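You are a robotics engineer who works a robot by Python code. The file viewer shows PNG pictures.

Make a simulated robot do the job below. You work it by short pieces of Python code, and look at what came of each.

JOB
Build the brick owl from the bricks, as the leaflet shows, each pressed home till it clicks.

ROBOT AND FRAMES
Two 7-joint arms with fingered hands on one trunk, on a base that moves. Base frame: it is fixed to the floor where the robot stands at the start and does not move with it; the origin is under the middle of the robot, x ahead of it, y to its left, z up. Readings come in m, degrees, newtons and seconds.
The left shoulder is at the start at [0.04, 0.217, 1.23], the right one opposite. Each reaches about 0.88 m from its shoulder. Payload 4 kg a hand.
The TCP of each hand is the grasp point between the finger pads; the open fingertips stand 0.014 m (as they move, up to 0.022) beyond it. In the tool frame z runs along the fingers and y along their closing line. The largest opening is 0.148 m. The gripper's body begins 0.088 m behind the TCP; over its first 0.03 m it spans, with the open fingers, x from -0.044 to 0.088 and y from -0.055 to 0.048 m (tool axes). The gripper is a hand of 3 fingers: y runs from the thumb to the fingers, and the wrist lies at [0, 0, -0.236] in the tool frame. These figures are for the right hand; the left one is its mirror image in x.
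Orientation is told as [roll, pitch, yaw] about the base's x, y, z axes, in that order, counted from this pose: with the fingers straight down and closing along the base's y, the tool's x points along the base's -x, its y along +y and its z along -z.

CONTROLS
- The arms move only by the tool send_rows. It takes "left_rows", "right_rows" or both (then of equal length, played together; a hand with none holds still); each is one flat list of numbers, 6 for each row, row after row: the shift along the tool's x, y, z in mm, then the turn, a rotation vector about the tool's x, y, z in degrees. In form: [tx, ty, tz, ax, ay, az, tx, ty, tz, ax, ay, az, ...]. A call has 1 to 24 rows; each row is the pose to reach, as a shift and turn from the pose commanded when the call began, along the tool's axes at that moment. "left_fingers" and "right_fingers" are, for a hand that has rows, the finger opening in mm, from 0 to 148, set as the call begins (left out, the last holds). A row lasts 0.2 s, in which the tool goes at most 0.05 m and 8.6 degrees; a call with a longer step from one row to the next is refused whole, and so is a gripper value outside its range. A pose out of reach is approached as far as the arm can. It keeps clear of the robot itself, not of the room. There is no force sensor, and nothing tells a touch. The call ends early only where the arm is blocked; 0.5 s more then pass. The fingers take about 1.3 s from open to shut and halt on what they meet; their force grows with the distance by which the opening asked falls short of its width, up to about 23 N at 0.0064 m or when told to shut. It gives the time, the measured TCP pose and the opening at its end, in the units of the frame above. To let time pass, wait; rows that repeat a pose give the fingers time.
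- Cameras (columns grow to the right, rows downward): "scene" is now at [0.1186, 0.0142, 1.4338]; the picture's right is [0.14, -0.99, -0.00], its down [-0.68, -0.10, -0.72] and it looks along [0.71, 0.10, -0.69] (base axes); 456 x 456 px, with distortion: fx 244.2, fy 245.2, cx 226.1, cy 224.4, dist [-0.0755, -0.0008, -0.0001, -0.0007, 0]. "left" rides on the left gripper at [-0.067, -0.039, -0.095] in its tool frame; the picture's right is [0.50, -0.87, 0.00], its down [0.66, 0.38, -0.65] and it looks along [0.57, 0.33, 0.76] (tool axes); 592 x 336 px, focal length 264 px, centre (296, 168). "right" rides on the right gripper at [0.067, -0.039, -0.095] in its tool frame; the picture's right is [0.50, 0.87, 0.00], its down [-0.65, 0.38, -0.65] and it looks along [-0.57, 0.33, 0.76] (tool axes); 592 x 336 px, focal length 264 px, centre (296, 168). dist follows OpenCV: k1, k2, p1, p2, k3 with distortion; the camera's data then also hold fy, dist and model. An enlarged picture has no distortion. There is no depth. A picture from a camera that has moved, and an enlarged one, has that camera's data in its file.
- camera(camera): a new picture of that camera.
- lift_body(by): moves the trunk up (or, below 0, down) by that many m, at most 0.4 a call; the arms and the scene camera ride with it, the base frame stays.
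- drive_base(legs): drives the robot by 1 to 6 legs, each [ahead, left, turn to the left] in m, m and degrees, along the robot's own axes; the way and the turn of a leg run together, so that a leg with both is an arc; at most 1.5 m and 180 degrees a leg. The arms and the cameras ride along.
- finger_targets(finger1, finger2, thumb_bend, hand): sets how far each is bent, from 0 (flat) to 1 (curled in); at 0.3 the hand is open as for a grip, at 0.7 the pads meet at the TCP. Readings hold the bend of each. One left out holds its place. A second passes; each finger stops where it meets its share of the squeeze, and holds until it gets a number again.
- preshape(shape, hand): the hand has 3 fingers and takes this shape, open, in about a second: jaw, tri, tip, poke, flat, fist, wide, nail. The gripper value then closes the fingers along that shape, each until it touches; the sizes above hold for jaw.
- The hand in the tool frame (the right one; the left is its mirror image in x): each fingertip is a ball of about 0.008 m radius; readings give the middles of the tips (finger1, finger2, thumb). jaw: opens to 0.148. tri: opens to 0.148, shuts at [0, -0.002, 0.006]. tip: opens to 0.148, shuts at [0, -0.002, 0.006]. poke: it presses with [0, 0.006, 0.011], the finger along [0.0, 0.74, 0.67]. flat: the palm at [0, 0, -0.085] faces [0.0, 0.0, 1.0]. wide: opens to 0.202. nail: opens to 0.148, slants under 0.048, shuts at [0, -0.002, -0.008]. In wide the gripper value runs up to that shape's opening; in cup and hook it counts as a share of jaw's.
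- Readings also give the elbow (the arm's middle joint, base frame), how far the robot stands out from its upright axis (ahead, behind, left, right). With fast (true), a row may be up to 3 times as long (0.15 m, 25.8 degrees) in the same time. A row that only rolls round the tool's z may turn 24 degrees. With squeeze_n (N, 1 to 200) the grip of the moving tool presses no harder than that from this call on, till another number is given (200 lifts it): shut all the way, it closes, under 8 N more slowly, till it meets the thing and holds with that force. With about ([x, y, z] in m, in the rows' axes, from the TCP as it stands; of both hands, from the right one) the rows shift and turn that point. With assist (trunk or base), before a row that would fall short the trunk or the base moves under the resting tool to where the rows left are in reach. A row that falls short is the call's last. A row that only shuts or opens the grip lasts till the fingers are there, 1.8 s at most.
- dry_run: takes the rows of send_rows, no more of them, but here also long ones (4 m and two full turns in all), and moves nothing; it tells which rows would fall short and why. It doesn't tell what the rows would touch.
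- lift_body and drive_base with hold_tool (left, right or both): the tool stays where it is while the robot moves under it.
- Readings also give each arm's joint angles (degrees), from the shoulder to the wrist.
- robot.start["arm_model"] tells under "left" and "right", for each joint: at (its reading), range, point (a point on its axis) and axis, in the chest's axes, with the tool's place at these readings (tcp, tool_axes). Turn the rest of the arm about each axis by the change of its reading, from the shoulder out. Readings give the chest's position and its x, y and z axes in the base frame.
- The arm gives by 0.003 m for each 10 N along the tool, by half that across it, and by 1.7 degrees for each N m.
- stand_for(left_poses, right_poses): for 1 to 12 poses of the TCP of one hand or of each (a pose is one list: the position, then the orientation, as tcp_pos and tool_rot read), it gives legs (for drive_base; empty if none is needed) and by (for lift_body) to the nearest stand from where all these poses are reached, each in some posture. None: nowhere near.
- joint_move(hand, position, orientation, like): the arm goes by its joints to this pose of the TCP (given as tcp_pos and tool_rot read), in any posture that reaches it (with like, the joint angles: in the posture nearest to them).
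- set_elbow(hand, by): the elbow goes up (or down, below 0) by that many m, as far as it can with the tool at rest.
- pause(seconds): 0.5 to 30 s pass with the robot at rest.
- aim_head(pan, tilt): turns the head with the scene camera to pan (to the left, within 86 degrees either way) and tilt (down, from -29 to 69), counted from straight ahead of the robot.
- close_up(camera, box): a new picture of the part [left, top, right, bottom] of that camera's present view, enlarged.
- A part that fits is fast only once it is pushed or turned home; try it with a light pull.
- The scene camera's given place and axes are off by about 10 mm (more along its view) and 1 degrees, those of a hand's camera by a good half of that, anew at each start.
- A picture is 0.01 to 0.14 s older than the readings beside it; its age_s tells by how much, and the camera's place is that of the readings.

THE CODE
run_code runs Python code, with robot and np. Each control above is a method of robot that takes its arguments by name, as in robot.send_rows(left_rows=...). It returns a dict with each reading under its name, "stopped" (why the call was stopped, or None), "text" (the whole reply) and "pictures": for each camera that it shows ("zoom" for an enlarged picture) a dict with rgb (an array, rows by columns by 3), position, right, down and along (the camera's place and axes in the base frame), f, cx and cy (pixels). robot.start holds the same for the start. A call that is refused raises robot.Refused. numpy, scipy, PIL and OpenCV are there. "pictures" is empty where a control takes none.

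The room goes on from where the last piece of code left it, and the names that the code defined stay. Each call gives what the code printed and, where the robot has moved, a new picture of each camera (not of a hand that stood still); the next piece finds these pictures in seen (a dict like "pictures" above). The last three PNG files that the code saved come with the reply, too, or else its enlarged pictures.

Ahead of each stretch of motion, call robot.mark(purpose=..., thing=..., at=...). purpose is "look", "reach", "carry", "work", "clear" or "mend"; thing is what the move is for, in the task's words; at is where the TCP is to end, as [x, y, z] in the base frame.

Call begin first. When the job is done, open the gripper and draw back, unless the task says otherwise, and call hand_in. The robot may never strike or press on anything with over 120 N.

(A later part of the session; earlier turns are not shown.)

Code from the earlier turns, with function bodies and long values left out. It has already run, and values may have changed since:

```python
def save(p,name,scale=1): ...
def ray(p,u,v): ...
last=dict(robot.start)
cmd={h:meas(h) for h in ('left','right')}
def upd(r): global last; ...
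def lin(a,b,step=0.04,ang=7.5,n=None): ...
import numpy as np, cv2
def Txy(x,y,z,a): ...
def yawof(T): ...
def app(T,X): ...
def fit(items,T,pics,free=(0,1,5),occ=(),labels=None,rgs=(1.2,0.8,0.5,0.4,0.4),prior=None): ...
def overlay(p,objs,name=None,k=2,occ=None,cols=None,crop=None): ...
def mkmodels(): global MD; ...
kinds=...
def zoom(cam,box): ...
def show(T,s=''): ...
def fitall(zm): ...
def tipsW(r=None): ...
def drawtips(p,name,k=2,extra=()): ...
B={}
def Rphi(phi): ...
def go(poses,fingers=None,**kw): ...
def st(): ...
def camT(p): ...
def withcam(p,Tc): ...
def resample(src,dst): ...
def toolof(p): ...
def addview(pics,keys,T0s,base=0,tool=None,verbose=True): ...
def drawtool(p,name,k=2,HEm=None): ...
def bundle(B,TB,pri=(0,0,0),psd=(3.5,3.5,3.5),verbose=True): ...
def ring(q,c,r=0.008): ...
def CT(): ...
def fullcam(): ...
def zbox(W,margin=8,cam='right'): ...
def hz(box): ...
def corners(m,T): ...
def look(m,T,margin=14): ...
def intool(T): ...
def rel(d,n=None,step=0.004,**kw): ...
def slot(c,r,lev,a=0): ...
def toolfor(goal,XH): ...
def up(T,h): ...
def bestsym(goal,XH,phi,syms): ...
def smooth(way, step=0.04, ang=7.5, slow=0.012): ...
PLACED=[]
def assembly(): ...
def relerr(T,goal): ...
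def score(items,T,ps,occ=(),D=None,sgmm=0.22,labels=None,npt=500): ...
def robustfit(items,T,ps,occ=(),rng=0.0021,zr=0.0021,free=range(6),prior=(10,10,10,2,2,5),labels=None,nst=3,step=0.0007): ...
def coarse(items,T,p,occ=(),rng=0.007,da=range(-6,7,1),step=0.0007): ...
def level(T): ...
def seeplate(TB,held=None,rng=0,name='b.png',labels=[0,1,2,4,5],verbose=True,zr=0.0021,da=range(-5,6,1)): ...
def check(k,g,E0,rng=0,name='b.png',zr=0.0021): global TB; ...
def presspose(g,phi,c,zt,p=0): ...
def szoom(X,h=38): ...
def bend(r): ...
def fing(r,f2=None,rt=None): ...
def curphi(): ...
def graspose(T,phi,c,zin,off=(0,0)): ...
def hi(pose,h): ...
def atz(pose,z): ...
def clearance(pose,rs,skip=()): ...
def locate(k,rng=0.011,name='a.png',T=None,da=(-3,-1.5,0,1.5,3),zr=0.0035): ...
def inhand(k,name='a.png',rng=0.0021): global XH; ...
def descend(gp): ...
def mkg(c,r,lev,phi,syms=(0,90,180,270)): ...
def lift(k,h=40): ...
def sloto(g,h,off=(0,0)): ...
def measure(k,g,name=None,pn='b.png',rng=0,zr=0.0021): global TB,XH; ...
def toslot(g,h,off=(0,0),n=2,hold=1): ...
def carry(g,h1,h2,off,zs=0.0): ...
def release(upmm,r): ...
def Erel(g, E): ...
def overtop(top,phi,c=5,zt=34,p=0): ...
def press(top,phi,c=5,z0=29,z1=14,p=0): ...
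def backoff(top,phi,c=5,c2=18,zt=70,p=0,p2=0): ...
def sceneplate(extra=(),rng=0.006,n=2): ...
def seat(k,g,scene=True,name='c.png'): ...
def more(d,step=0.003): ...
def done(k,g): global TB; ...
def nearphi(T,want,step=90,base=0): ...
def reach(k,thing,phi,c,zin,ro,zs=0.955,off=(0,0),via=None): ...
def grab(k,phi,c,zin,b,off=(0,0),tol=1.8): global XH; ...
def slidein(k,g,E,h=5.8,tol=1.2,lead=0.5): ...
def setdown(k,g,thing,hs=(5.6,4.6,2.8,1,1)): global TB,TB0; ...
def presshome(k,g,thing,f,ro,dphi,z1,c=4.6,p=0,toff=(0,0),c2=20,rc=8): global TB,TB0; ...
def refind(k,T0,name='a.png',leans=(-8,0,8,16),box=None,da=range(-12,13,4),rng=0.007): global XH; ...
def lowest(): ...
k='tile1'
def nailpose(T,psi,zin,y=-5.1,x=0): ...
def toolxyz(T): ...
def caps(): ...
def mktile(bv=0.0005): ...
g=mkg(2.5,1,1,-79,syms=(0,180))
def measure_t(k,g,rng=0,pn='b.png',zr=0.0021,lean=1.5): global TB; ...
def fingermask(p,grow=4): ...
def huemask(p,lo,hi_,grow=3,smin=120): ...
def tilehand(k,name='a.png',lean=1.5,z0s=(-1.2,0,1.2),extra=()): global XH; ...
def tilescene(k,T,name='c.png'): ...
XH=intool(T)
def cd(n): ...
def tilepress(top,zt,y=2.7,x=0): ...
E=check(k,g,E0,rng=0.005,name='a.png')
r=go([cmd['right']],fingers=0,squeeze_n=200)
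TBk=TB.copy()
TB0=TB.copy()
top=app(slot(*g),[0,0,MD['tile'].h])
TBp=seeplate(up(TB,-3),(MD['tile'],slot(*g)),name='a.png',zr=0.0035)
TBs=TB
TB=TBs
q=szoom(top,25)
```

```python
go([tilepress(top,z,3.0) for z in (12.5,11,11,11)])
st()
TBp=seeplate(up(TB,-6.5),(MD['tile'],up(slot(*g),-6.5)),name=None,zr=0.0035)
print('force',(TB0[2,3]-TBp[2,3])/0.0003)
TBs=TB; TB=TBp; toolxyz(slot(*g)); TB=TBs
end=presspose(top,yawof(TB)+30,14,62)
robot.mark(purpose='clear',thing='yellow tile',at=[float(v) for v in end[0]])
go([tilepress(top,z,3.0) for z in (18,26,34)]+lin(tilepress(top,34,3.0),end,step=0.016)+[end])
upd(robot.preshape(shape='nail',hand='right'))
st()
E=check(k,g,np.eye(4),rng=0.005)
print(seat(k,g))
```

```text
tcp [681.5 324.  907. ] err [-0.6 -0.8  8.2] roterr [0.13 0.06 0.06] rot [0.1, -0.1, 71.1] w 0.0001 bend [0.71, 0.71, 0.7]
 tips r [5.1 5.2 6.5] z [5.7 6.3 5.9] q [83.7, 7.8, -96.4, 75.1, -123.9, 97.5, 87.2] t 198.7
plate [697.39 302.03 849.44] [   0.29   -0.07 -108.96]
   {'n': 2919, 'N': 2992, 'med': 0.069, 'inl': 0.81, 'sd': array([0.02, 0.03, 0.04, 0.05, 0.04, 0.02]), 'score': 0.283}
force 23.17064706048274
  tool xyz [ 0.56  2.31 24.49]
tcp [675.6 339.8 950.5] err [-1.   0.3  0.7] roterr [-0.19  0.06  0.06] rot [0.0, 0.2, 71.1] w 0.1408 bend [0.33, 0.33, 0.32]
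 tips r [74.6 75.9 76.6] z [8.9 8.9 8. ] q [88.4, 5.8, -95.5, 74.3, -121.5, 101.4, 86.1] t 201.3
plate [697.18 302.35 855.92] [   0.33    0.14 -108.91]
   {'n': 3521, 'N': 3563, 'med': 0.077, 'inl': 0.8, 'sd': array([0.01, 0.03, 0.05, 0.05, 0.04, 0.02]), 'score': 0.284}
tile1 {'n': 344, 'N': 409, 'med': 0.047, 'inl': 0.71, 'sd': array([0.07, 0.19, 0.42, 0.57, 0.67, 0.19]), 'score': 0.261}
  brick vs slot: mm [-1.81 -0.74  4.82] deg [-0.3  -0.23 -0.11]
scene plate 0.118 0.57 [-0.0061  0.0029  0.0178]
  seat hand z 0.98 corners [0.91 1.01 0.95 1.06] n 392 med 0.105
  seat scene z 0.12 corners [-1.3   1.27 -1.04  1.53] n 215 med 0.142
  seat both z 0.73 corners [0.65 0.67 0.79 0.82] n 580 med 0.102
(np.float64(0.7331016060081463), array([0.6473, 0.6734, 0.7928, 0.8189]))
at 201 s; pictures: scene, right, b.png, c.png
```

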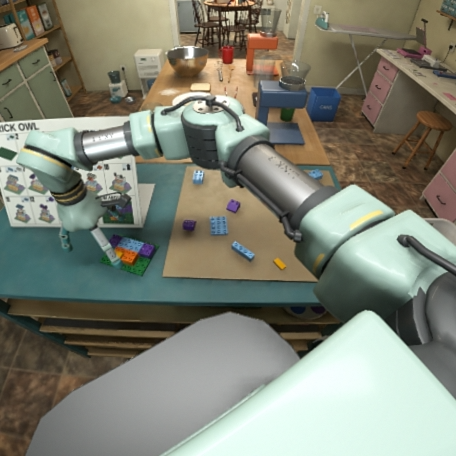

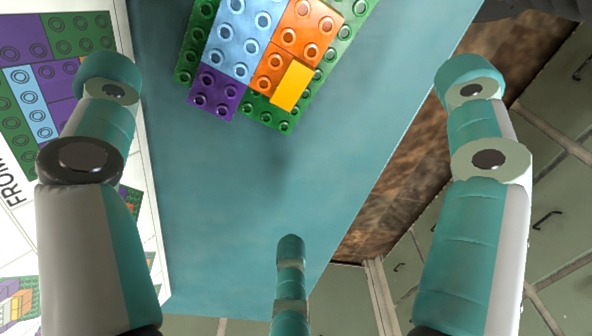

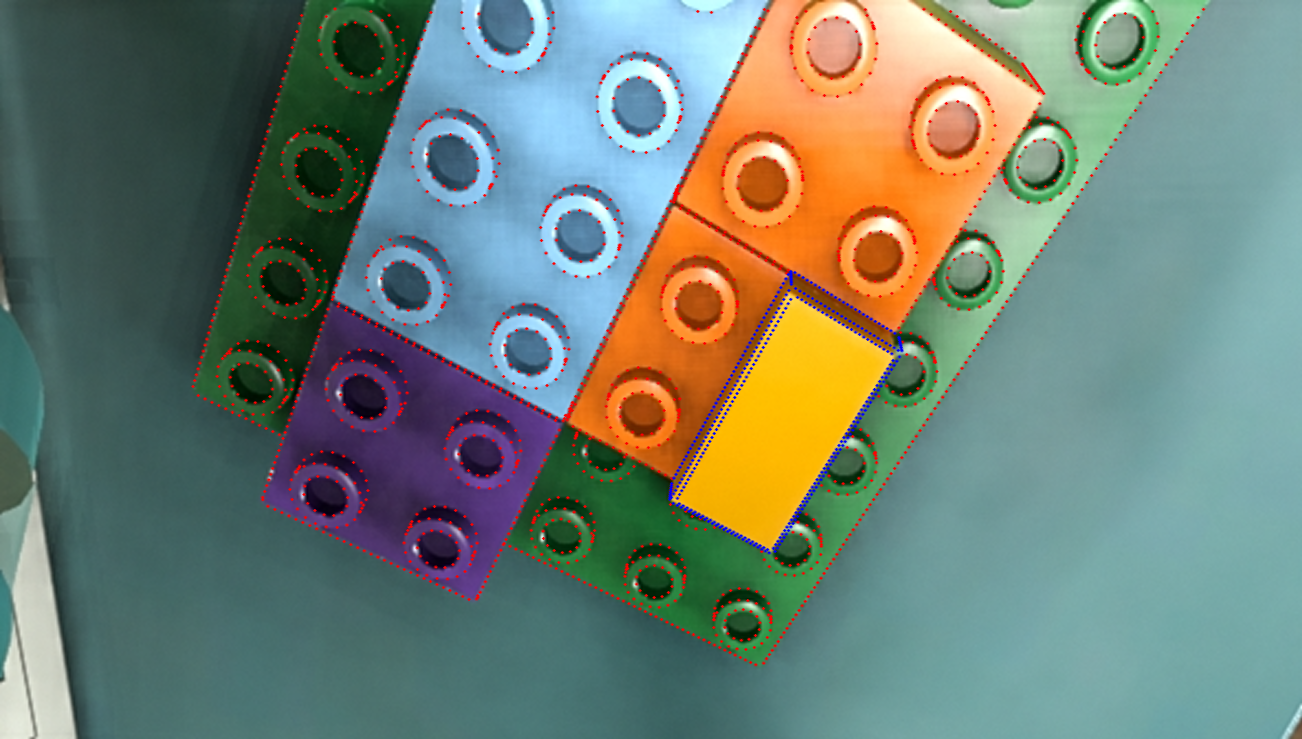

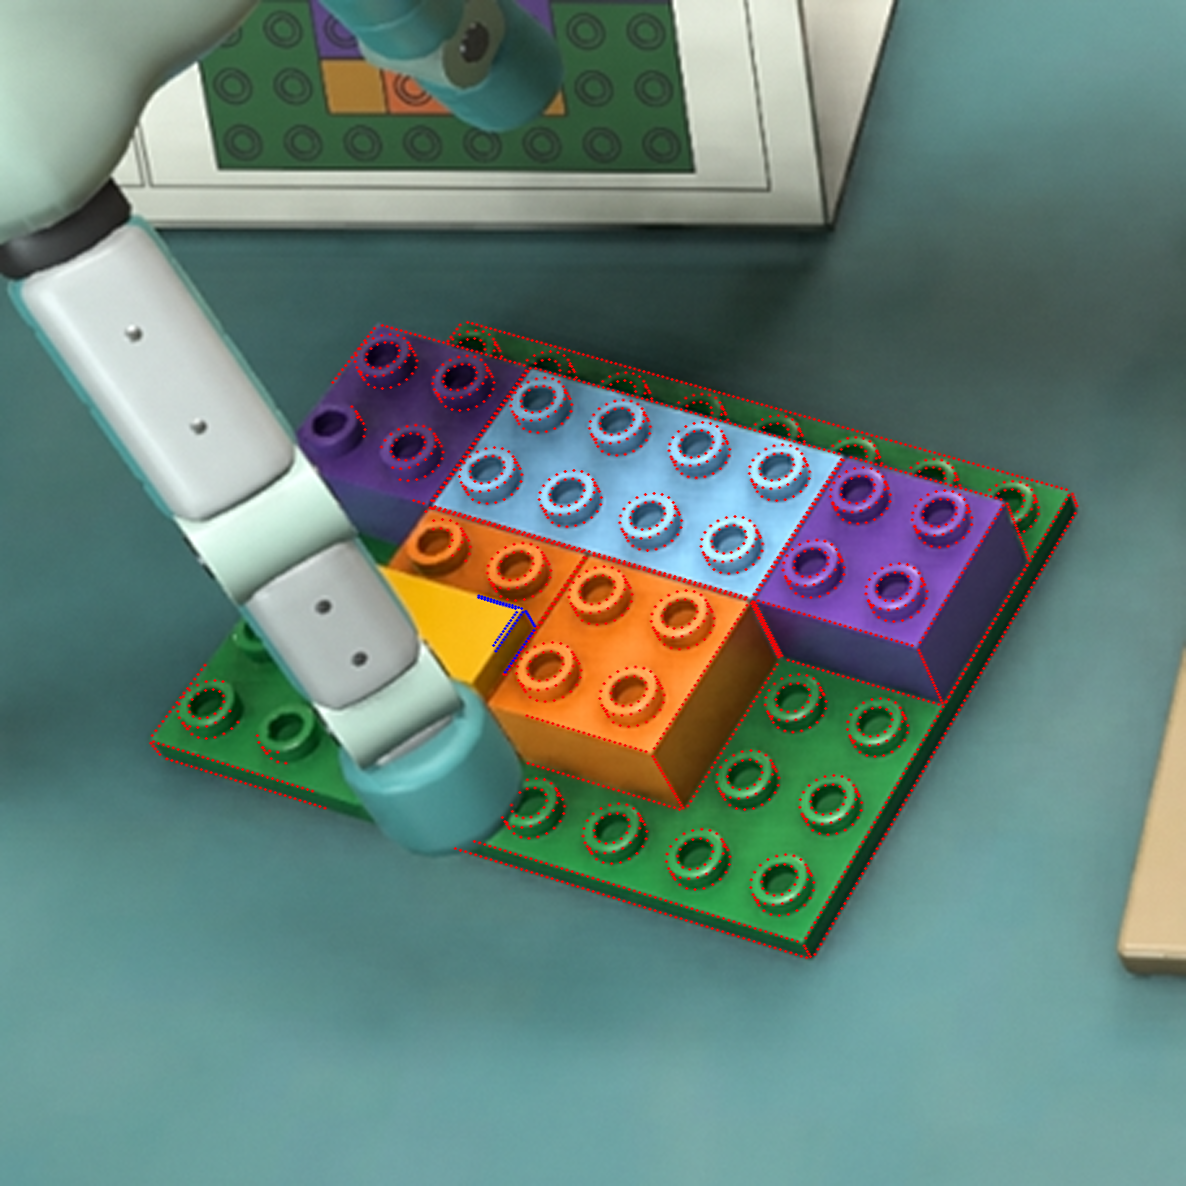

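```python
p=look(MD['tile'],slot(*g),4); save(p,'a.png',2.5)
overlay(p,[(MD['tile'],slot(*g))]+[(MD['b22'],TB@PLACED[0][1])],'b.png',k=2.5)
print(p['f'],np.linalg.inv(TB)[:3,:3]@(p['position']-slot(*g)[:3,3]))
print(MD['tile'].a,MD['tile'].b,MD['tile'].h,MD['b22'].a)
cd('mktile')
```

```text
1312.2 [0.0605 0.0346 0.1678]
0.0158 0.0078000000000000005 0.0064 0.0158
mktile (bv=0.0005) : Model + NULL 'tile' 2 1 HP call4 ->('m', 'm'); .a m .b m .h ->('h', 'b'); ->a; list0 ->P; list0 ->Tn; list0 ->Lb; (0.0006,) Lb P Tn tuple3 <code object seg at 0x5582bceebcc0, file "code84", line 4> make_function set_function_attribute set_function_attribute ->seg; list0 ((-1, -1), (1, -1), (1, 1), (-1, 1)) list_extend ->c; range + NULL 4 call1 get_iter for_iter ->i; c, i [] c, i 1 + 4 % [] swap unpack_sequence ->('x0', 'y0'); unpack_sequence ->('x1', 'y1'); seg x0, a * y0, b * 0 tuple3 x1, a * y1, b * 0 tuple3 1 call3 ; seg x0, a * y0, b * 0 tuple3 x0, a * y0, b * h, bv - tuple3 2 call3 ; seg x0, a * y0, b * h, bv - tuple3 x1, a * y1, b * h, bv - tuple3 0 call3 ; seg x0, a bv - * y0, b bv - * h tuple3 x1, a bv - * y1, b bv - * h tuple3 0 call3 ; jump_backward end_for ; np .sqrt 0.5 call1 ->s; (1, 0) a tuple2 (-1, 0) a tuple2 (0, 1) b tuple2 (0, -1) b tuple2 tuple4 get_iter for_iter unpack_sequence ->('n', 'e'); m .planes .append n 0 [] s * n 1 [] s * s tuple3 e, h + bv - s * tuple2 call1 ; jump_backward end_for ; np .array P call1 m ->P; np .array Tn call1 m ->T; np .array Lb call1 m ->L; m .hides ->hid; (3e-05,) hid tuple1 <code object <lambda> at 0x7f5e6cd691b0, file "code84", line 15> make_function set_function_attribute set_function_attribute m ->hides; m return_value
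at 201 s; pictures: a.png, b.png
```

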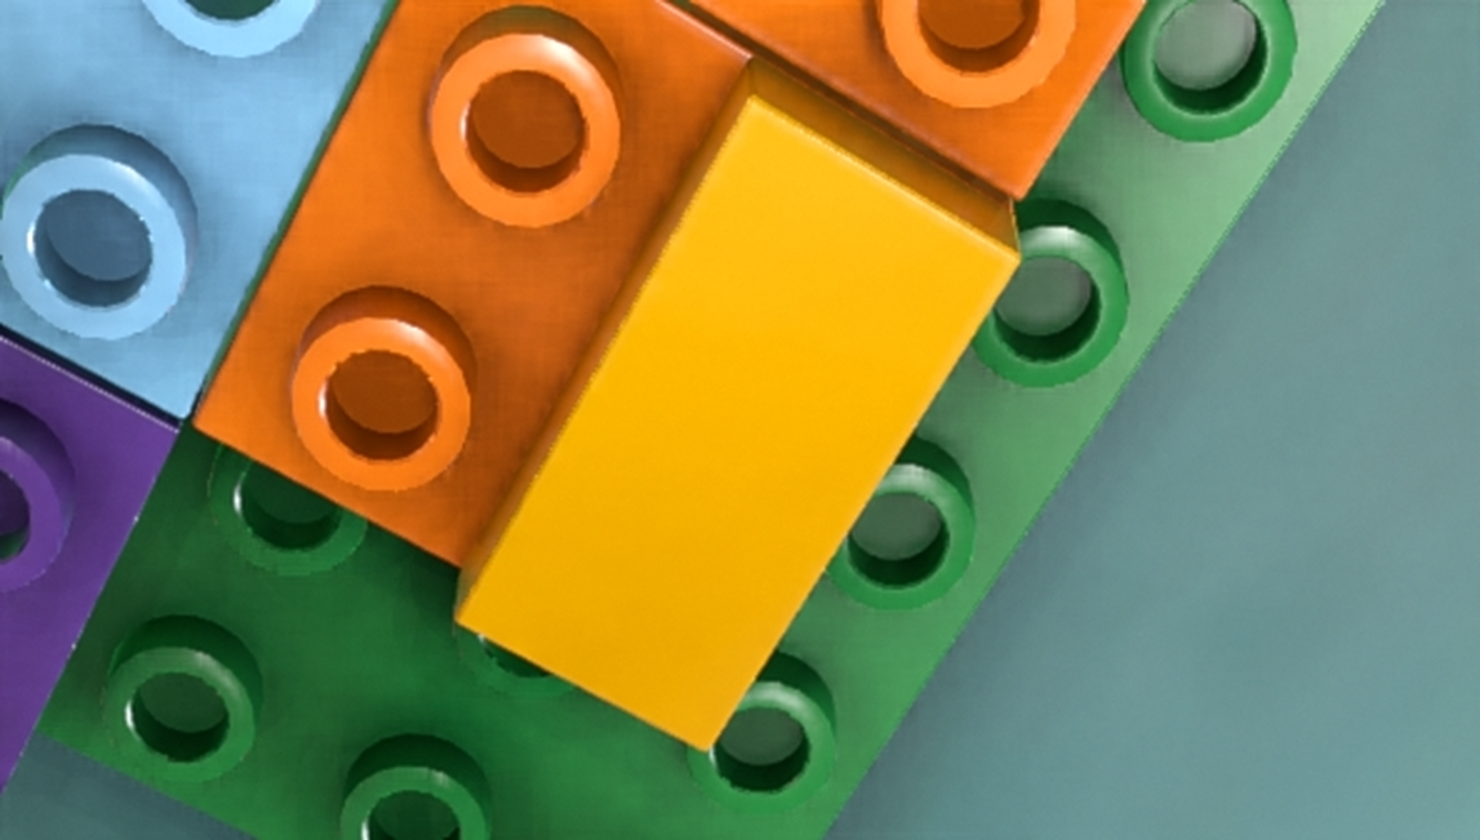

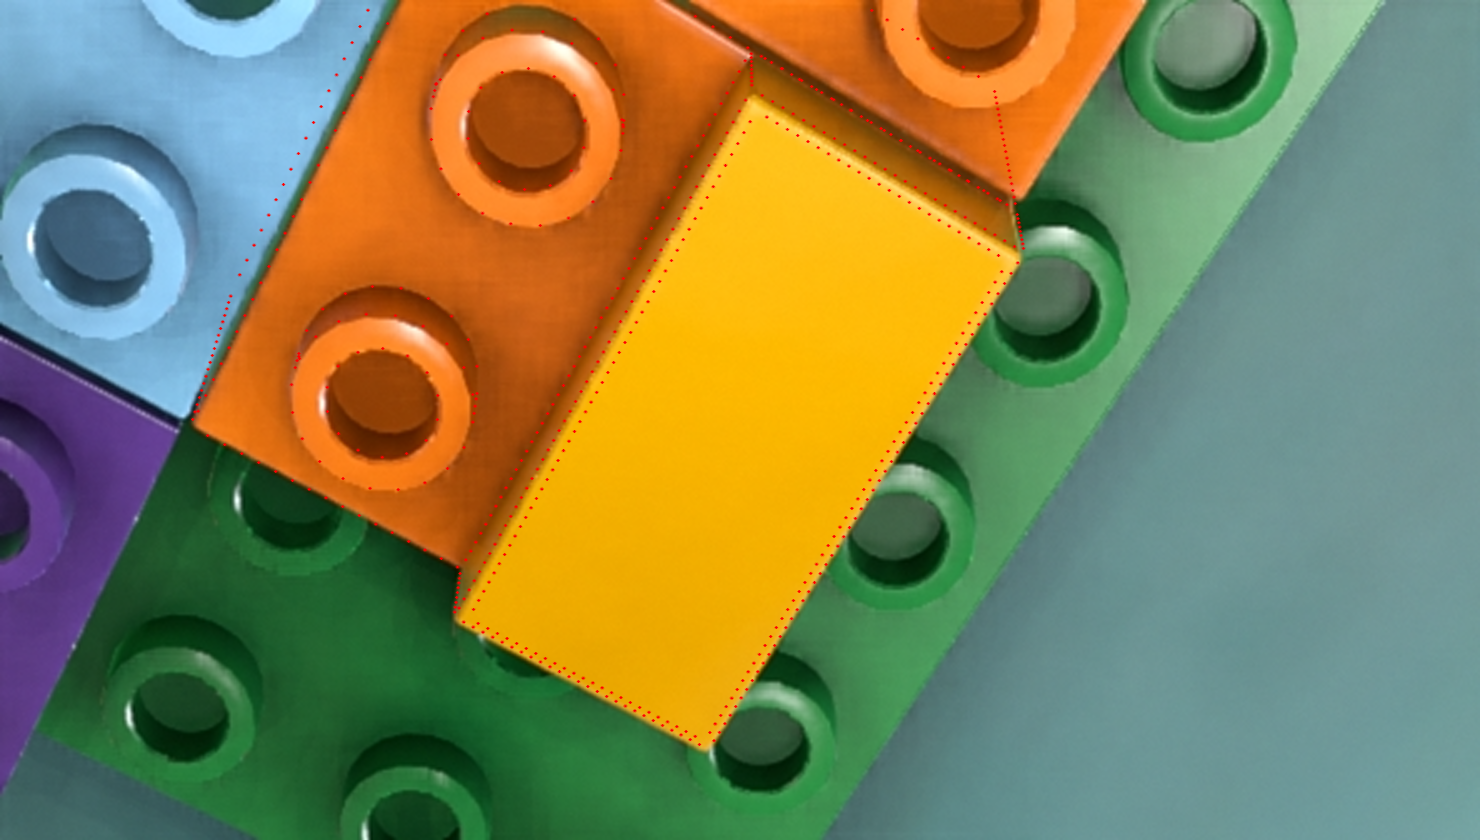

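```python
for bv in (0.0001,0.0002,0.0003,0.0004):
    m=mktile(bv)
    T_,info=fit(m,slot(*g),[p],free=range(6),rgs=(0.5,0.4,0.3,0.3),prior=(3,3,3,1.5,1.5,5))
    print(bv,info['med'],info['inl']); relerr(T_,slot(*g))
    T_,info=fit(m,slot(*g),[p],free=(2,),rgs=(0.5,0.4,0.3,0.3)); relerr(T_,slot(*g))
```

```text
0.0001 0.04 0.98
  brick vs slot: mm [-0.01 -0.03  0.17] deg [0.08 0.19 0.04]
  brick vs slot: mm [ 0.  -0.   0.1] deg [-0.  0. -0.]
0.0002 0.061 0.88
  brick vs slot: mm [-0.13 -0.09  0.6 ] deg [0.21 0.45 0.08]
  brick vs slot: mm [ 0.   -0.    0.25] deg [-0.  0. -0.]
0.0003 0.056 0.79
  brick vs slot: mm [-0.04 -0.11  0.59] deg [-0.65  0.47  0.13]
  brick vs slot: mm [ 0.   -0.    0.52] deg [-0.  0. -0.]
0.0004 0.051 0.79
  brick vs slot: mm [-0.02 -0.12  0.61] deg [-0.82  0.41  0.07]
  brick vs slot: mm [ 0.   -0.    0.62] deg [-0.  0. -0.]
at 201 s; pictures: none, as the robot has not moved
```

```python
MD['tile']=mktile(0.0001)
done(k,g)
print(np.round(XH[:3,3]*1e3,2))
cd('zbox'); cd('hz'); cd('caps')
keep=cmd['right']
cmd['right']=(np.array([0.6737,0.3278,0.887]),np.array([[-0.2974,-0.9545,0.0203],[-0.9546,0.2977,0.0115],[-0.017,-0.016,-0.9997]]))
TBq=TB.copy(); TB=Txy(0.6957,0.3022,0.8551,-109.02)
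bx=zbox(corners(MD['tile'],slot(*g)),60); fc=fullcam(); Tt=CT()
cmd['right']=keep; TB=TBq
print(bx)
def knuckle(u,v,dirn,side):
    o,d=ray(fc,u,v)
    o=app(np.linalg.inv(Tt),o); d=Tt[:3,:3].T@d
    n=np.array([-dirn[1],dirn[0],0.]); n*=np.sign(n@o)
    t=(side-n@o)/(n@d); X=o+t*d
    return (X[:2]@dirn*1e3).round(1),(X[2]*1e3).round(1)
w=bx[2]-bx[0]; h=bx[3]-bx[1]; sc=max(w/592,h/336); cx=(bx[0]+bx[2])/2; cy=(bx[1]+bx[3])/2
f=lambda u,v:(cx+(u/2-296)*sc,cy+(v/2-168)*sc)
print(knuckle(*f(255,210),np.array([0,-1.]),0.0095),knuckle(*f(950,230),np.array([.866,.5]),0.0095),knuckle(*f(-10,360),np.array([0,-1.]),0.0105))
```

```text
[ 2.25 -6.04  2.29]
zbox (W, margin=8, cam='right') : proj + NULL fullcam + NULL call0 W call2 ->uv; np .maximum uv .min 0 call1 margin - 0 call2 ->lo; np .minimum uv .max 0 call1 margin + 592 336 list2 call2 ->hi; lo, hi + 2 / ->c; max + NULL hi 0 [] lo 0 [] - hi 1 [] lo 1 [] - 592 * 336 / 100 call3 ->w; min + NULL w 592 call2 ->('w', 'w'); 336 * 592 / ->h; np .clip c, w 2 / h 2 / list2 592 w 2 / - 336 h 2 / - list2 call3 ->c; c 0 [] w 2 / - c 1 [] h 2 / - c 0 [] w 2 / + c 1 [] h 2 / + list4 return_value 

hz (box) : robot .close_up 'right' box get_iter b swap list0 swap get_iter for_iter ->b; float + NULL b call1 list_append jump_backward end_for ; swap ->b; ('camera', 'box') call_kw 'pictures' [] 'zoom' [] ->p; toolof + NULL p call1 ->rep; withcam + NULL p CT + NULL call0 HE @ call2 ->('p', 'rep'); p 'rep' ->None; caps + NULL call0 p 'caps' ->None; CT + NULL call0 p 'cmd' ->None; p return_value swap ; swap ->b; reraise 

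caps () : CT + NULL call0 ->T; list0 ->o; np .array last 'right_fingertips' [] call1 get_iter extended_arg for_iter ->t; np .r_ t None 2 binary_slice 0 tuple2 [] ->u; np .linalg .norm u call1 ->('r', 'u'); r /= ->u; np .radians np .clip 48 0.45 r 1000 * 8 - * - 0 48 call3 call1 ->s; t, u 0.002 * + list0 (0, 0, -0.001) list_extend + ->a; t 2 [] -0.003 bool(<) pop_jump_if_false r 0.05 bool(<) pop_jump_if_false np .radians 80 call1 ->('s', 't'); u 0.003 * + list0 (0, 0, 0.002) list_extend + ->a; a 0.024 u np .sin s call1 * 0 0 np .cos s call1 unary_negative list3 + * + ->b; np .r_ b None 2 binary_slice 0 tuple2 [] u 0.012 * + 0 0 b 2 [] 0.03 - list3 + ->c; o app + NULL T, a call2 app + NULL T, b call2 0.0125 tuple3 app + NULL T, b call2 app + NULL T, c call2 0.013 tuple3 app + NULL T, c call2 app + NULL T, u 0.04 * list0 (0, 0, -0.09) list_extend + call2 0.014 tuple3 list3 += ->o; extended_arg jump_backward end_for ; o return_value 

[np.float64(117.11758740440348), np.float64(63.990924520474294), np.float64(450.8694712864942), np.float64(253.4176694265258)]
(np.float64(49.1), np.float64(-12.5)) (np.float64(46.6), np.float64(-13.7)) (np.float64(59.6), np.float64(-44.6))
at 201 s; pictures: none, as the robot has not moved
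```

```python
k='tile2'
psi=yawof(B[k])%180
gp=nailpose(B[k],psi,4.6,y=-4.7)
robot.mark(purpose='reach',thing='yellow tile',at=[float(v) for v in gp[0]])
a=cmd['right']
ps=smooth([a,atz(gp,0.945),hi(gp,40)])
print(len(ps),psi)
go(ps+[ps[-1]],fingers=32)
st()
locate('b14',name='b.png')
T,info=locate(k)
toolxyz(T)
```

```text
14 34.92904643650078
tcp [652.4 -89.4 911.6] err [ 0.4 -2.1  2.1] roterr [-0.22 -0.03 -0.03] rot [-0.2, 0.1, 34.9] w 0.0323 bend [0.67, 0.66, 0.54]
 tips r [23.5 24.5 22.9] z [-7.8 -8.5 -7.3] q [76.5, 76.1, -94.8, 137.8, -135.2, 96.7, 118.7] t 205.7
b14 [688.64   2.87 862.71] [ 0.    0.   48.94]
   {'n': 50, 'N': 50, 'med': 0.07, 'inl': 0.92, 'sd': array([0.6 , 1.67, 1.53, 1.02]), 'score': 0.376}
tile2 [652.27 -92.21 864.02] [ 0.   0.  34.7]
   {'n': 417, 'N': 418, 'med': 0.066, 'inl': 0.86, 'sd': array([0.06, 0.12, 0.24, 0.14]), 'score': 0.259}
  tool xyz [ 2.54 -4.19 45.48]
at 206 s; pictures: scene, right, b.png, a.png
```

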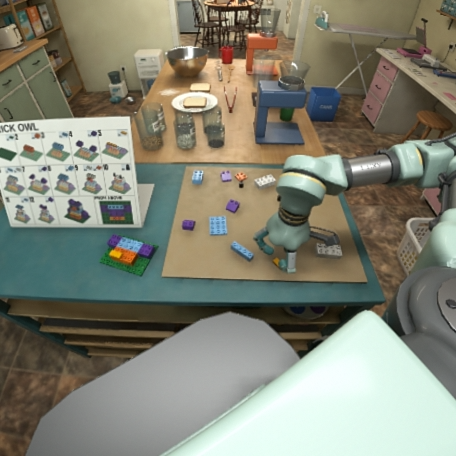

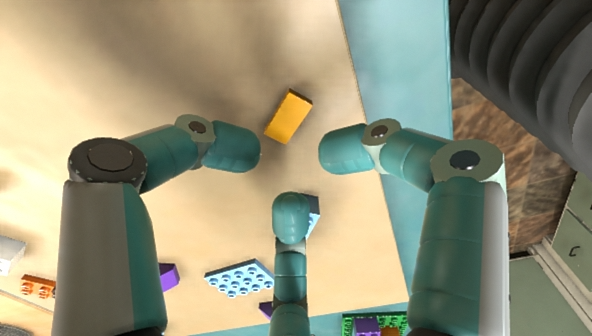

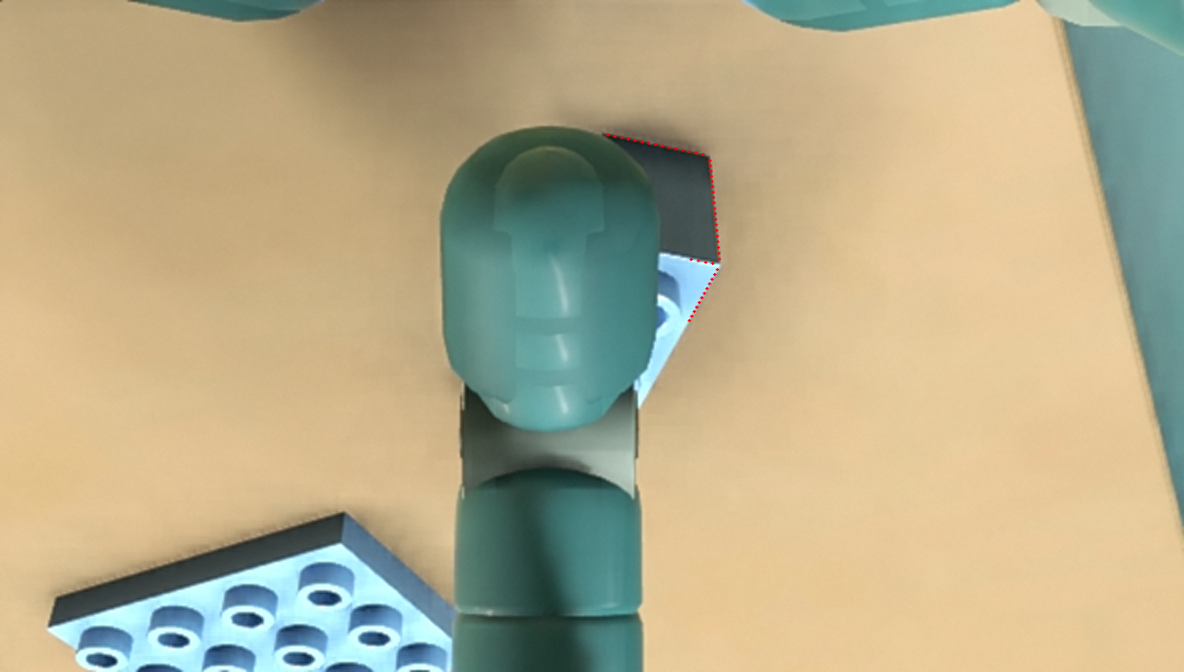

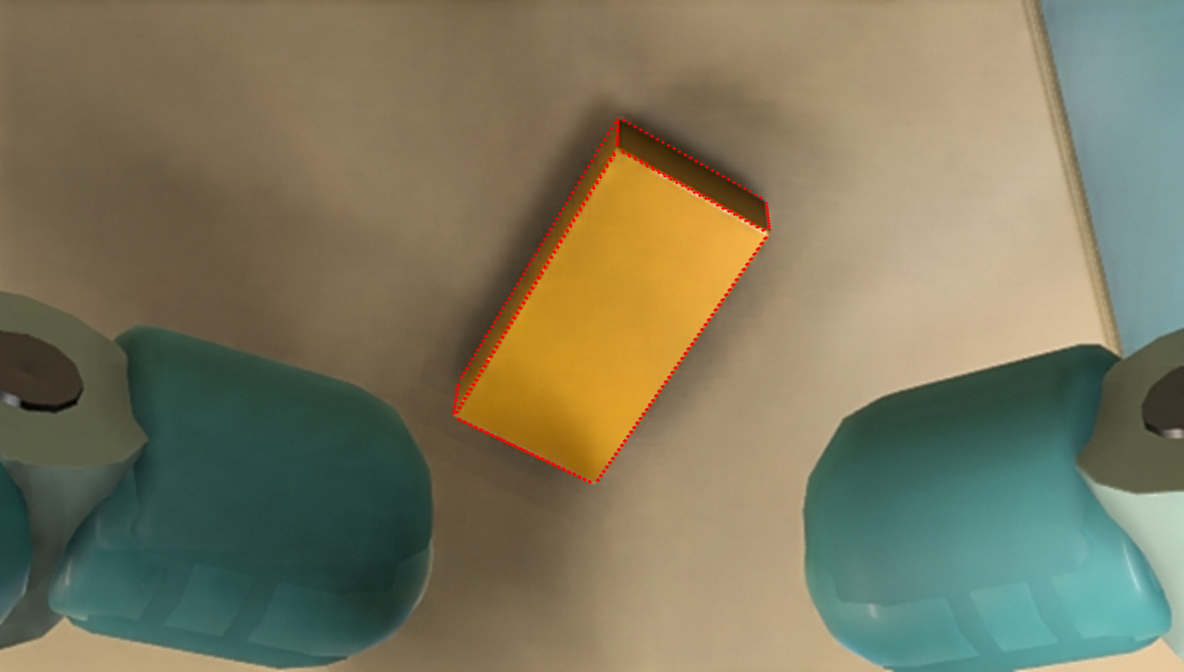

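```python
q=szoom(app(TB,[0,-0.01,0.02]),38); save(q,'c.png',2.6)
Ts_,pss,info=sceneplate()
for kk,To in PLACED:
    m=MD[kinds[kk]]
    occ=[(MD[kinds[k2]],Ts_@T2) for k2,T2 in PLACED if k2!=kk]
    T_,i_=fit(m,Ts_@To,pss,free=(2,),occ=occ,rgs=(1,0.8,0.6,0.5))
    print(kk,round((np.linalg.inv(Ts_@To)@T_)[2,3]*1e3,2),i_['n'],i_['med'])
gp=nailpose(B[k],yawof(B[k])%180,4.6,y=-4.7)
go(lin(cmd['right'],hi(gp,12),step=0.015)+[hi(gp,6),hi(gp,2),gp,gp])
st()
T,info=locate(k,rng=0)
toolxyz(T)
```

```text
o22 0.23 517 0.152
o22b 0.06 886 0.171
b24 0.02 1192 0.117
p22b -0.01 709 0.141
p22a 0.1 877 0.145
tile1 -0.08 818 0.106
tcp [649.6 -90.  870.8] err [ 0.  -1.7  2.2] roterr [-0.22 -0.03  0.2 ] rot [-0.2, 0.1, 34.9] w 0.0323 bend [0.67, 0.66, 0.54]
 tips r [23.5 24.5 22.9] z [-7.8 -8.5 -7.3] q [70.3, 74.6, -96.7, 135.4, -139.7, 90.9, 121.9] t 207.0
tile2 [652.31 -92.62 863.37] [ 0.    0.   34.41]
   {'n': 336, 'N': 336, 'med': 0.046, 'inl': 0.96, 'sd': array([0.08, 0.15, 0.2 , 0.17]), 'score': 0.225}
  tool xyz [ 0.2  -5.06  5.25]
at 207 s; pictures: scene, right, c.png, a.png
```

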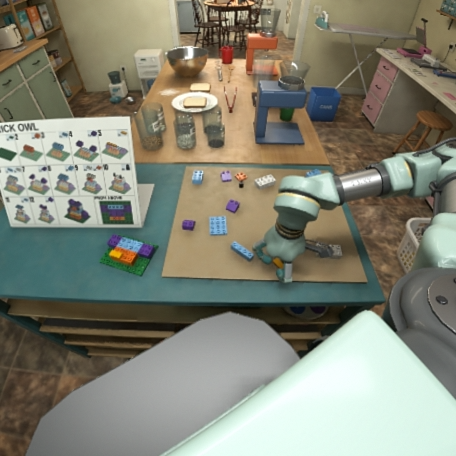

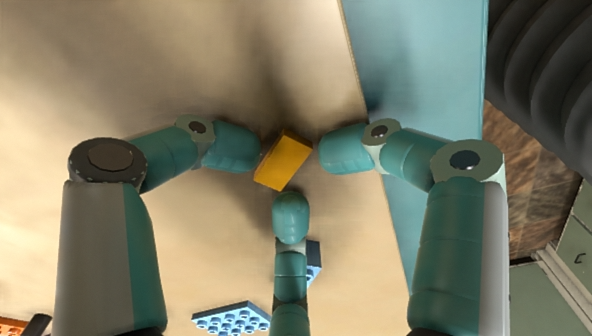

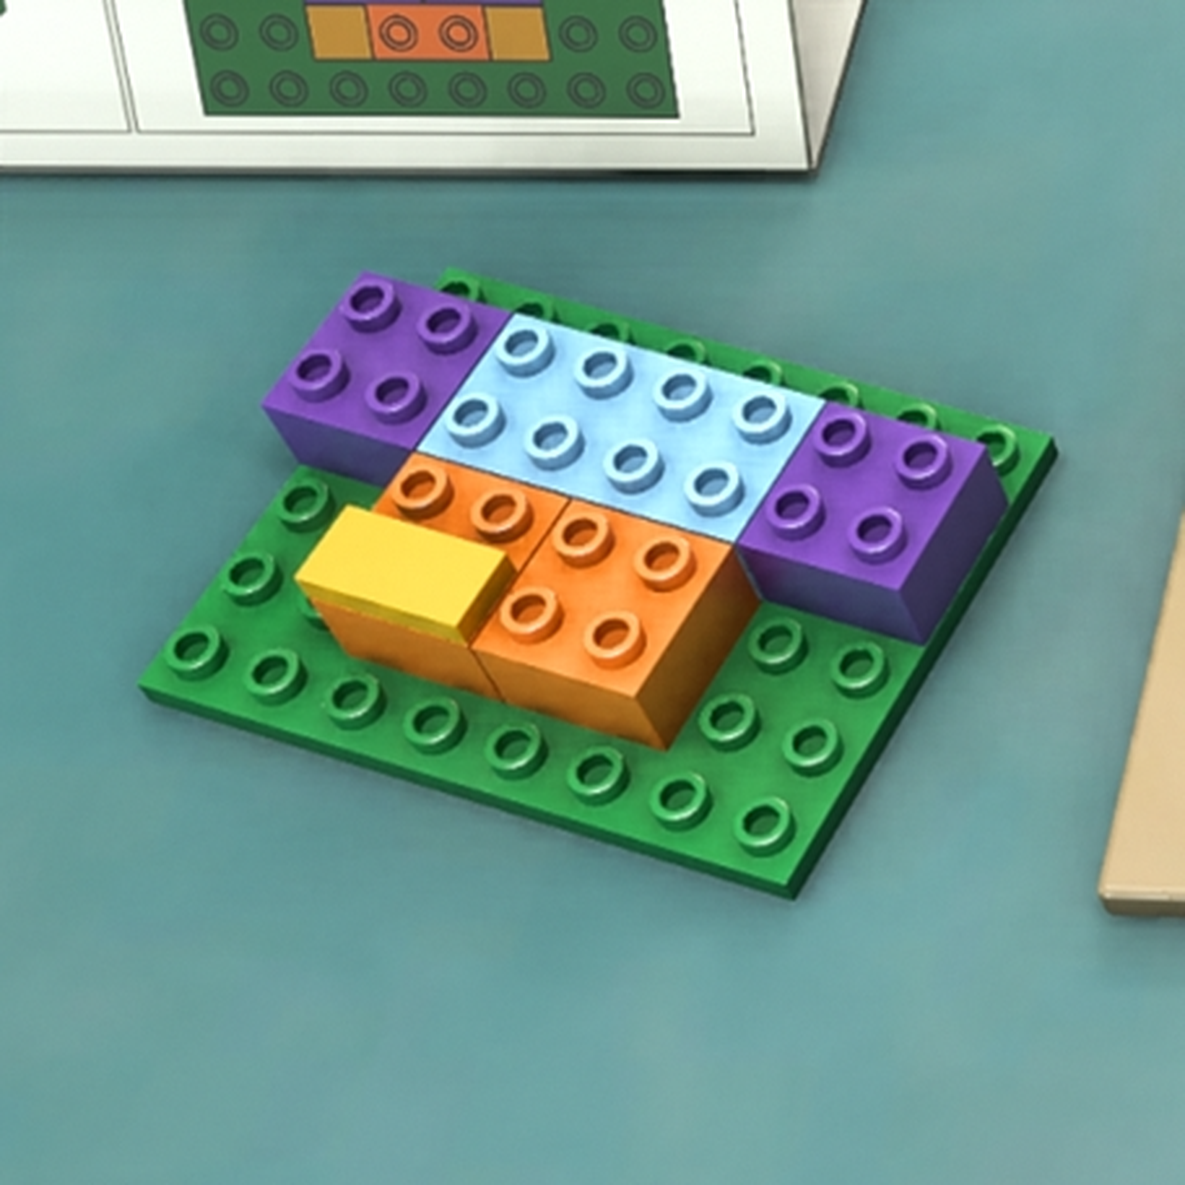

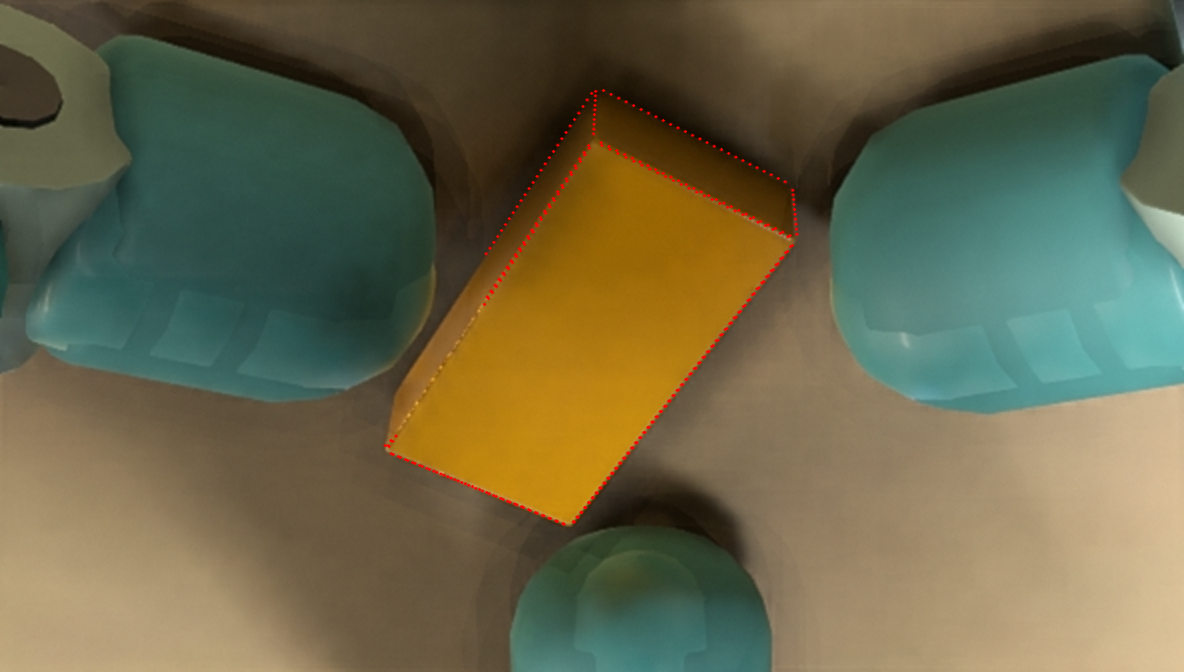

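```python
gp=nailpose(B[k],yawof(B[k])%180,4.5,y=-4.9)
go([gp])
go([gp],fingers=19,squeeze_n=6)
st()
XH=np.linalg.inv(CT())@B[k]
T,info=tilehand(k,lean=3)
```

```text
tcp [649.4 -91.  869.8] err [-0.1 -2.4  1.9] roterr [-0.39 -0.14  0.09] rot [-0.4, 0.1, 34.5] w 0.0207 bend [0.72, 0.72, 0.57]
 tips r [16.2 16.1 18.9] z [ -9.  -10.4  -9.4] q [70.2, 74.6, -96.6, 135.3, -139.7, 91.0, 122.2] t 209.0
tile2 0.224 {'n': 576, 'N': 640, 'med': 0.039, 'inl': 0.87, 'sd': array([0.12, 0.23, 0.29, 0.41, 0.31, 0.18])}
  in hand: c 2.88 p -5.24 z 5.33 | lean c 0.82 p -0.58 | x-axis -150.87
  tool xyz [-0.13 -5.98  5.33]
at 209 s; pictures: scene, right, a.png
```

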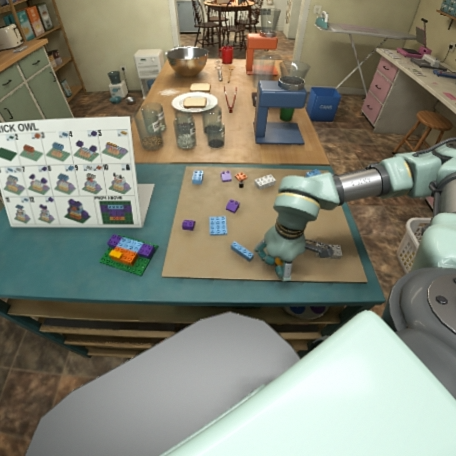

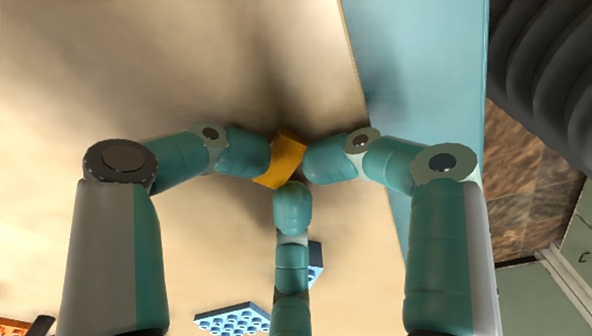

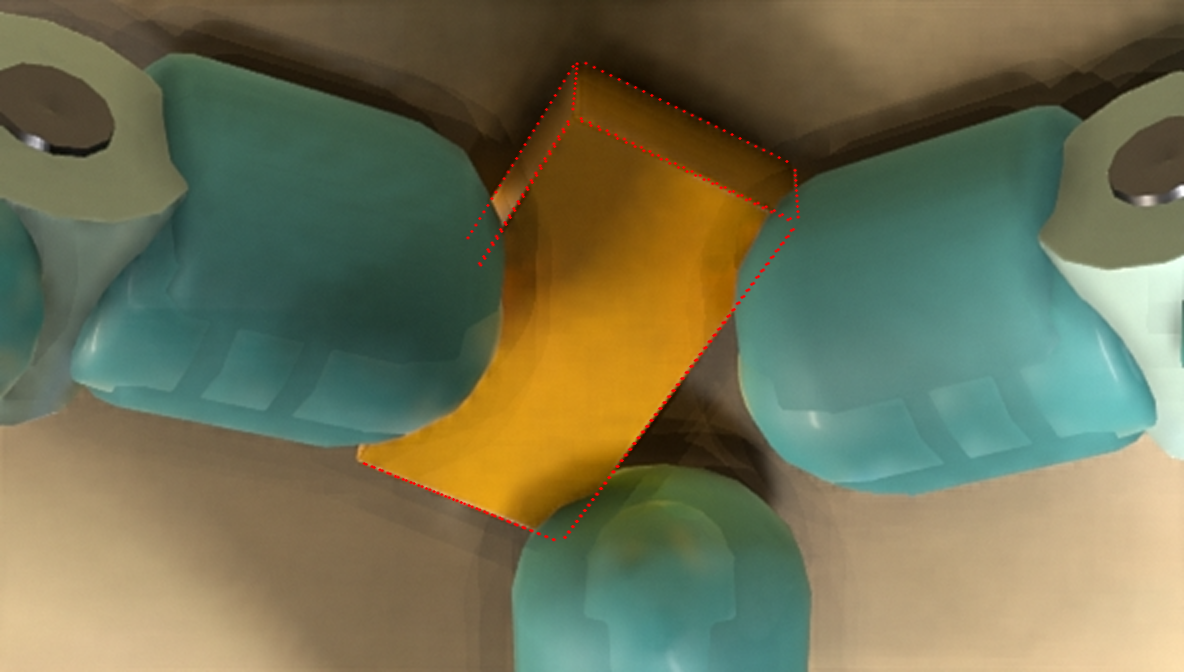

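```python
g=mkg(4.5,1,1,-79,syms=(0,180)); print(g)
robot.mark(purpose='carry',thing='yellow tile',at=[float(v) for v in toolfor(slot(*g),XH)[0]])
a=cmd['right']
go([hi(a,z) for z in (3,8,15,23,32,40)])
st()
T,info=tilehand(k,lean=4)
```

```text
(4.5, 1, 1, 180)
tcp [648.4 -90.4 910.3] err [-1.1 -1.8  2.4] roterr [-0.36 -0.    0.09] rot [-0.3, 0.2, 34.5] w 0.0185 bend [0.72, 0.71, 0.57]
 tips r [15.4 15.6 19.2] z [-9.3 -8.8 -7.7] q [74.8, 76.3, -93.5, 138.3, -135.8, 97.1, 119.4] t 210.8
tile2 0.252 {'n': 567, 'N': 648, 'med': 0.038, 'inl': 0.84, 'sd': array([0.12, 0.23, 0.29, 0.41, 0.33, 0.16])}
  in hand: c 2.13 p -5.08 z 8.06 | lean c 2.40 p -3.30 | x-axis -150.47
  tool xyz [-0.69 -5.47  8.06]
at 211 s; pictures: scene, right, a.png
```

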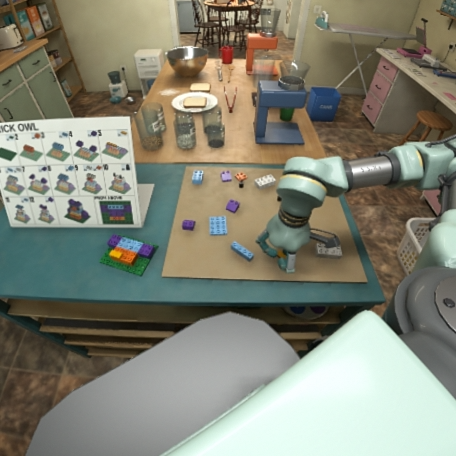

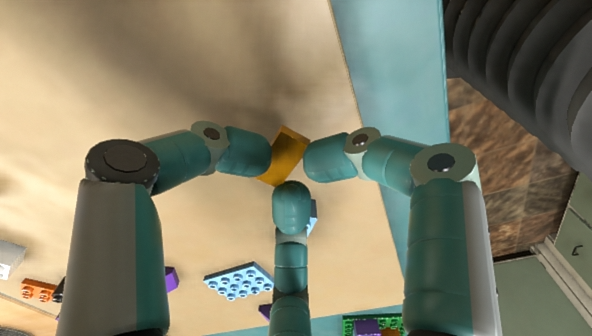

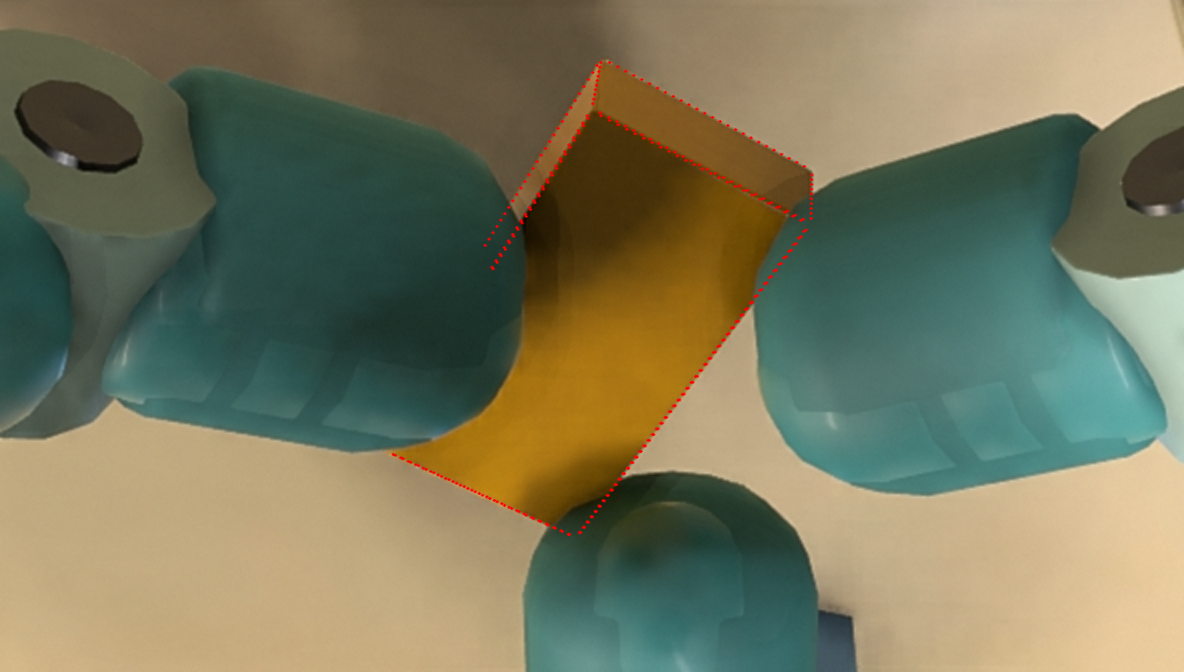

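```python
upd(robot.pause(seconds=0.5)); st()
T,info=tilehand(k,lean=4)
```

```text
tcp [648.5 -90.5 910.4] err [-1.  -1.9  2.5] roterr [-0.39 -0.14  0.09] rot [-0.4, 0.1, 34.5] w 0.0193 bend [0.71, 0.71, 0.58]
 tips r [16.3 16.1 18.5] z [-8.3 -8.6 -7.9] q [74.8, 76.3, -93.5, 138.3, -135.8, 97.1, 119.4] t 211.3
tile2 0.253 {'n': 560, 'N': 642, 'med': 0.042, 'inl': 0.84, 'sd': array([0.12, 0.23, 0.29, 0.42, 0.34, 0.15])}
  in hand: c 1.98 p -4.80 z 8.21 | lean c 2.60 p -3.49 | x-axis -150.44
  tool xyz [-0.69 -5.15  8.21]
at 211 s; pictures: scene, a.png
```

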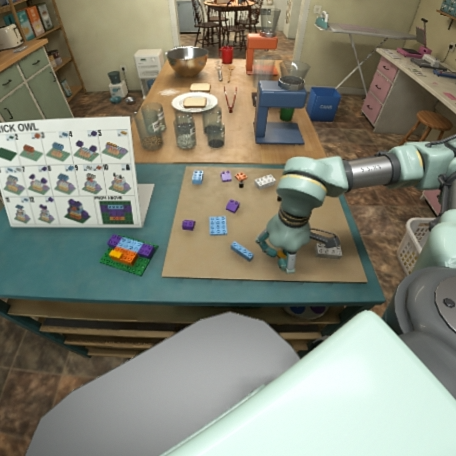

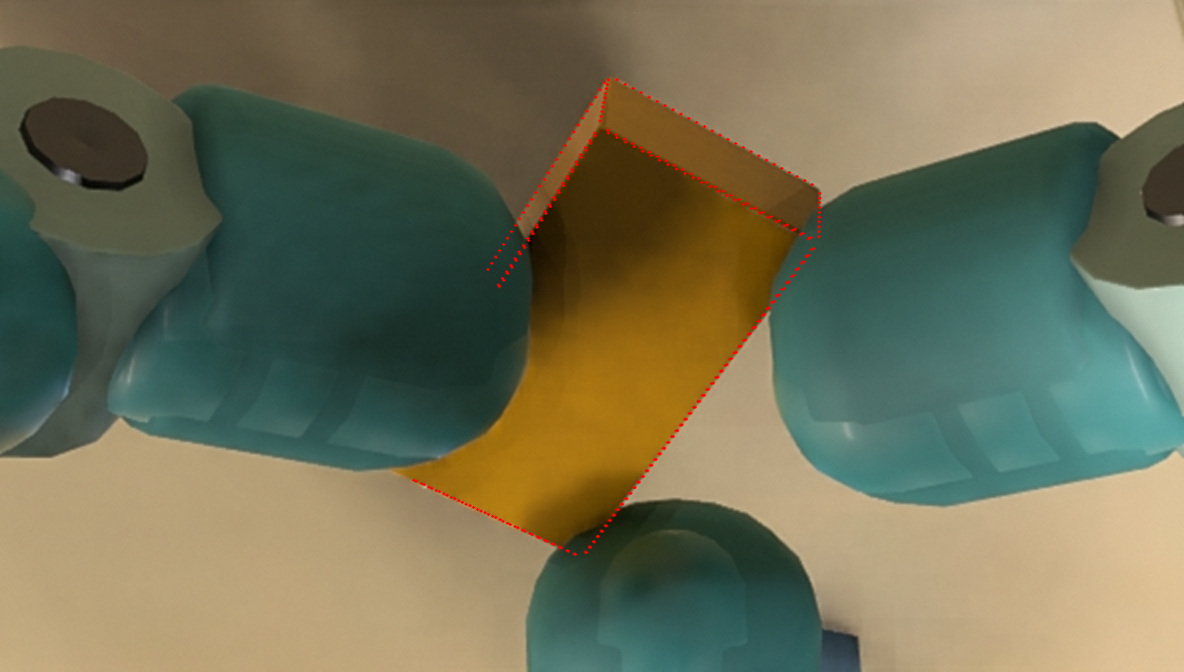

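```python
upd(robot.pause(seconds=1.0)); st()
T,info=tilehand(k,lean=4)
```

```text
tcp [648.5 -90.5 910.3] err [-1.  -1.9  2.4] roterr [-0.3  -0.09  0.09] rot [-0.3, 0.1, 34.5] w 0.0193 bend [0.71, 0.71, 0.58]
 tips r [16.3 16.1 18.5] z [-8.3 -8.6 -7.9] q [74.8, 76.3, -93.5, 138.3, -135.8, 97.1, 119.4] t 212.3
tile2 0.25 {'n': 564, 'N': 640, 'med': 0.041, 'inl': 0.84, 'sd': array([0.12, 0.22, 0.29, 0.41, 0.34, 0.15])}
  in hand: c 2.04 p -4.77 z 8.10 | lean c 2.45 p -3.64 | x-axis -150.29
  tool xyz [-0.61 -5.15  8.1 ]
at 212 s; pictures: scene, a.png
```

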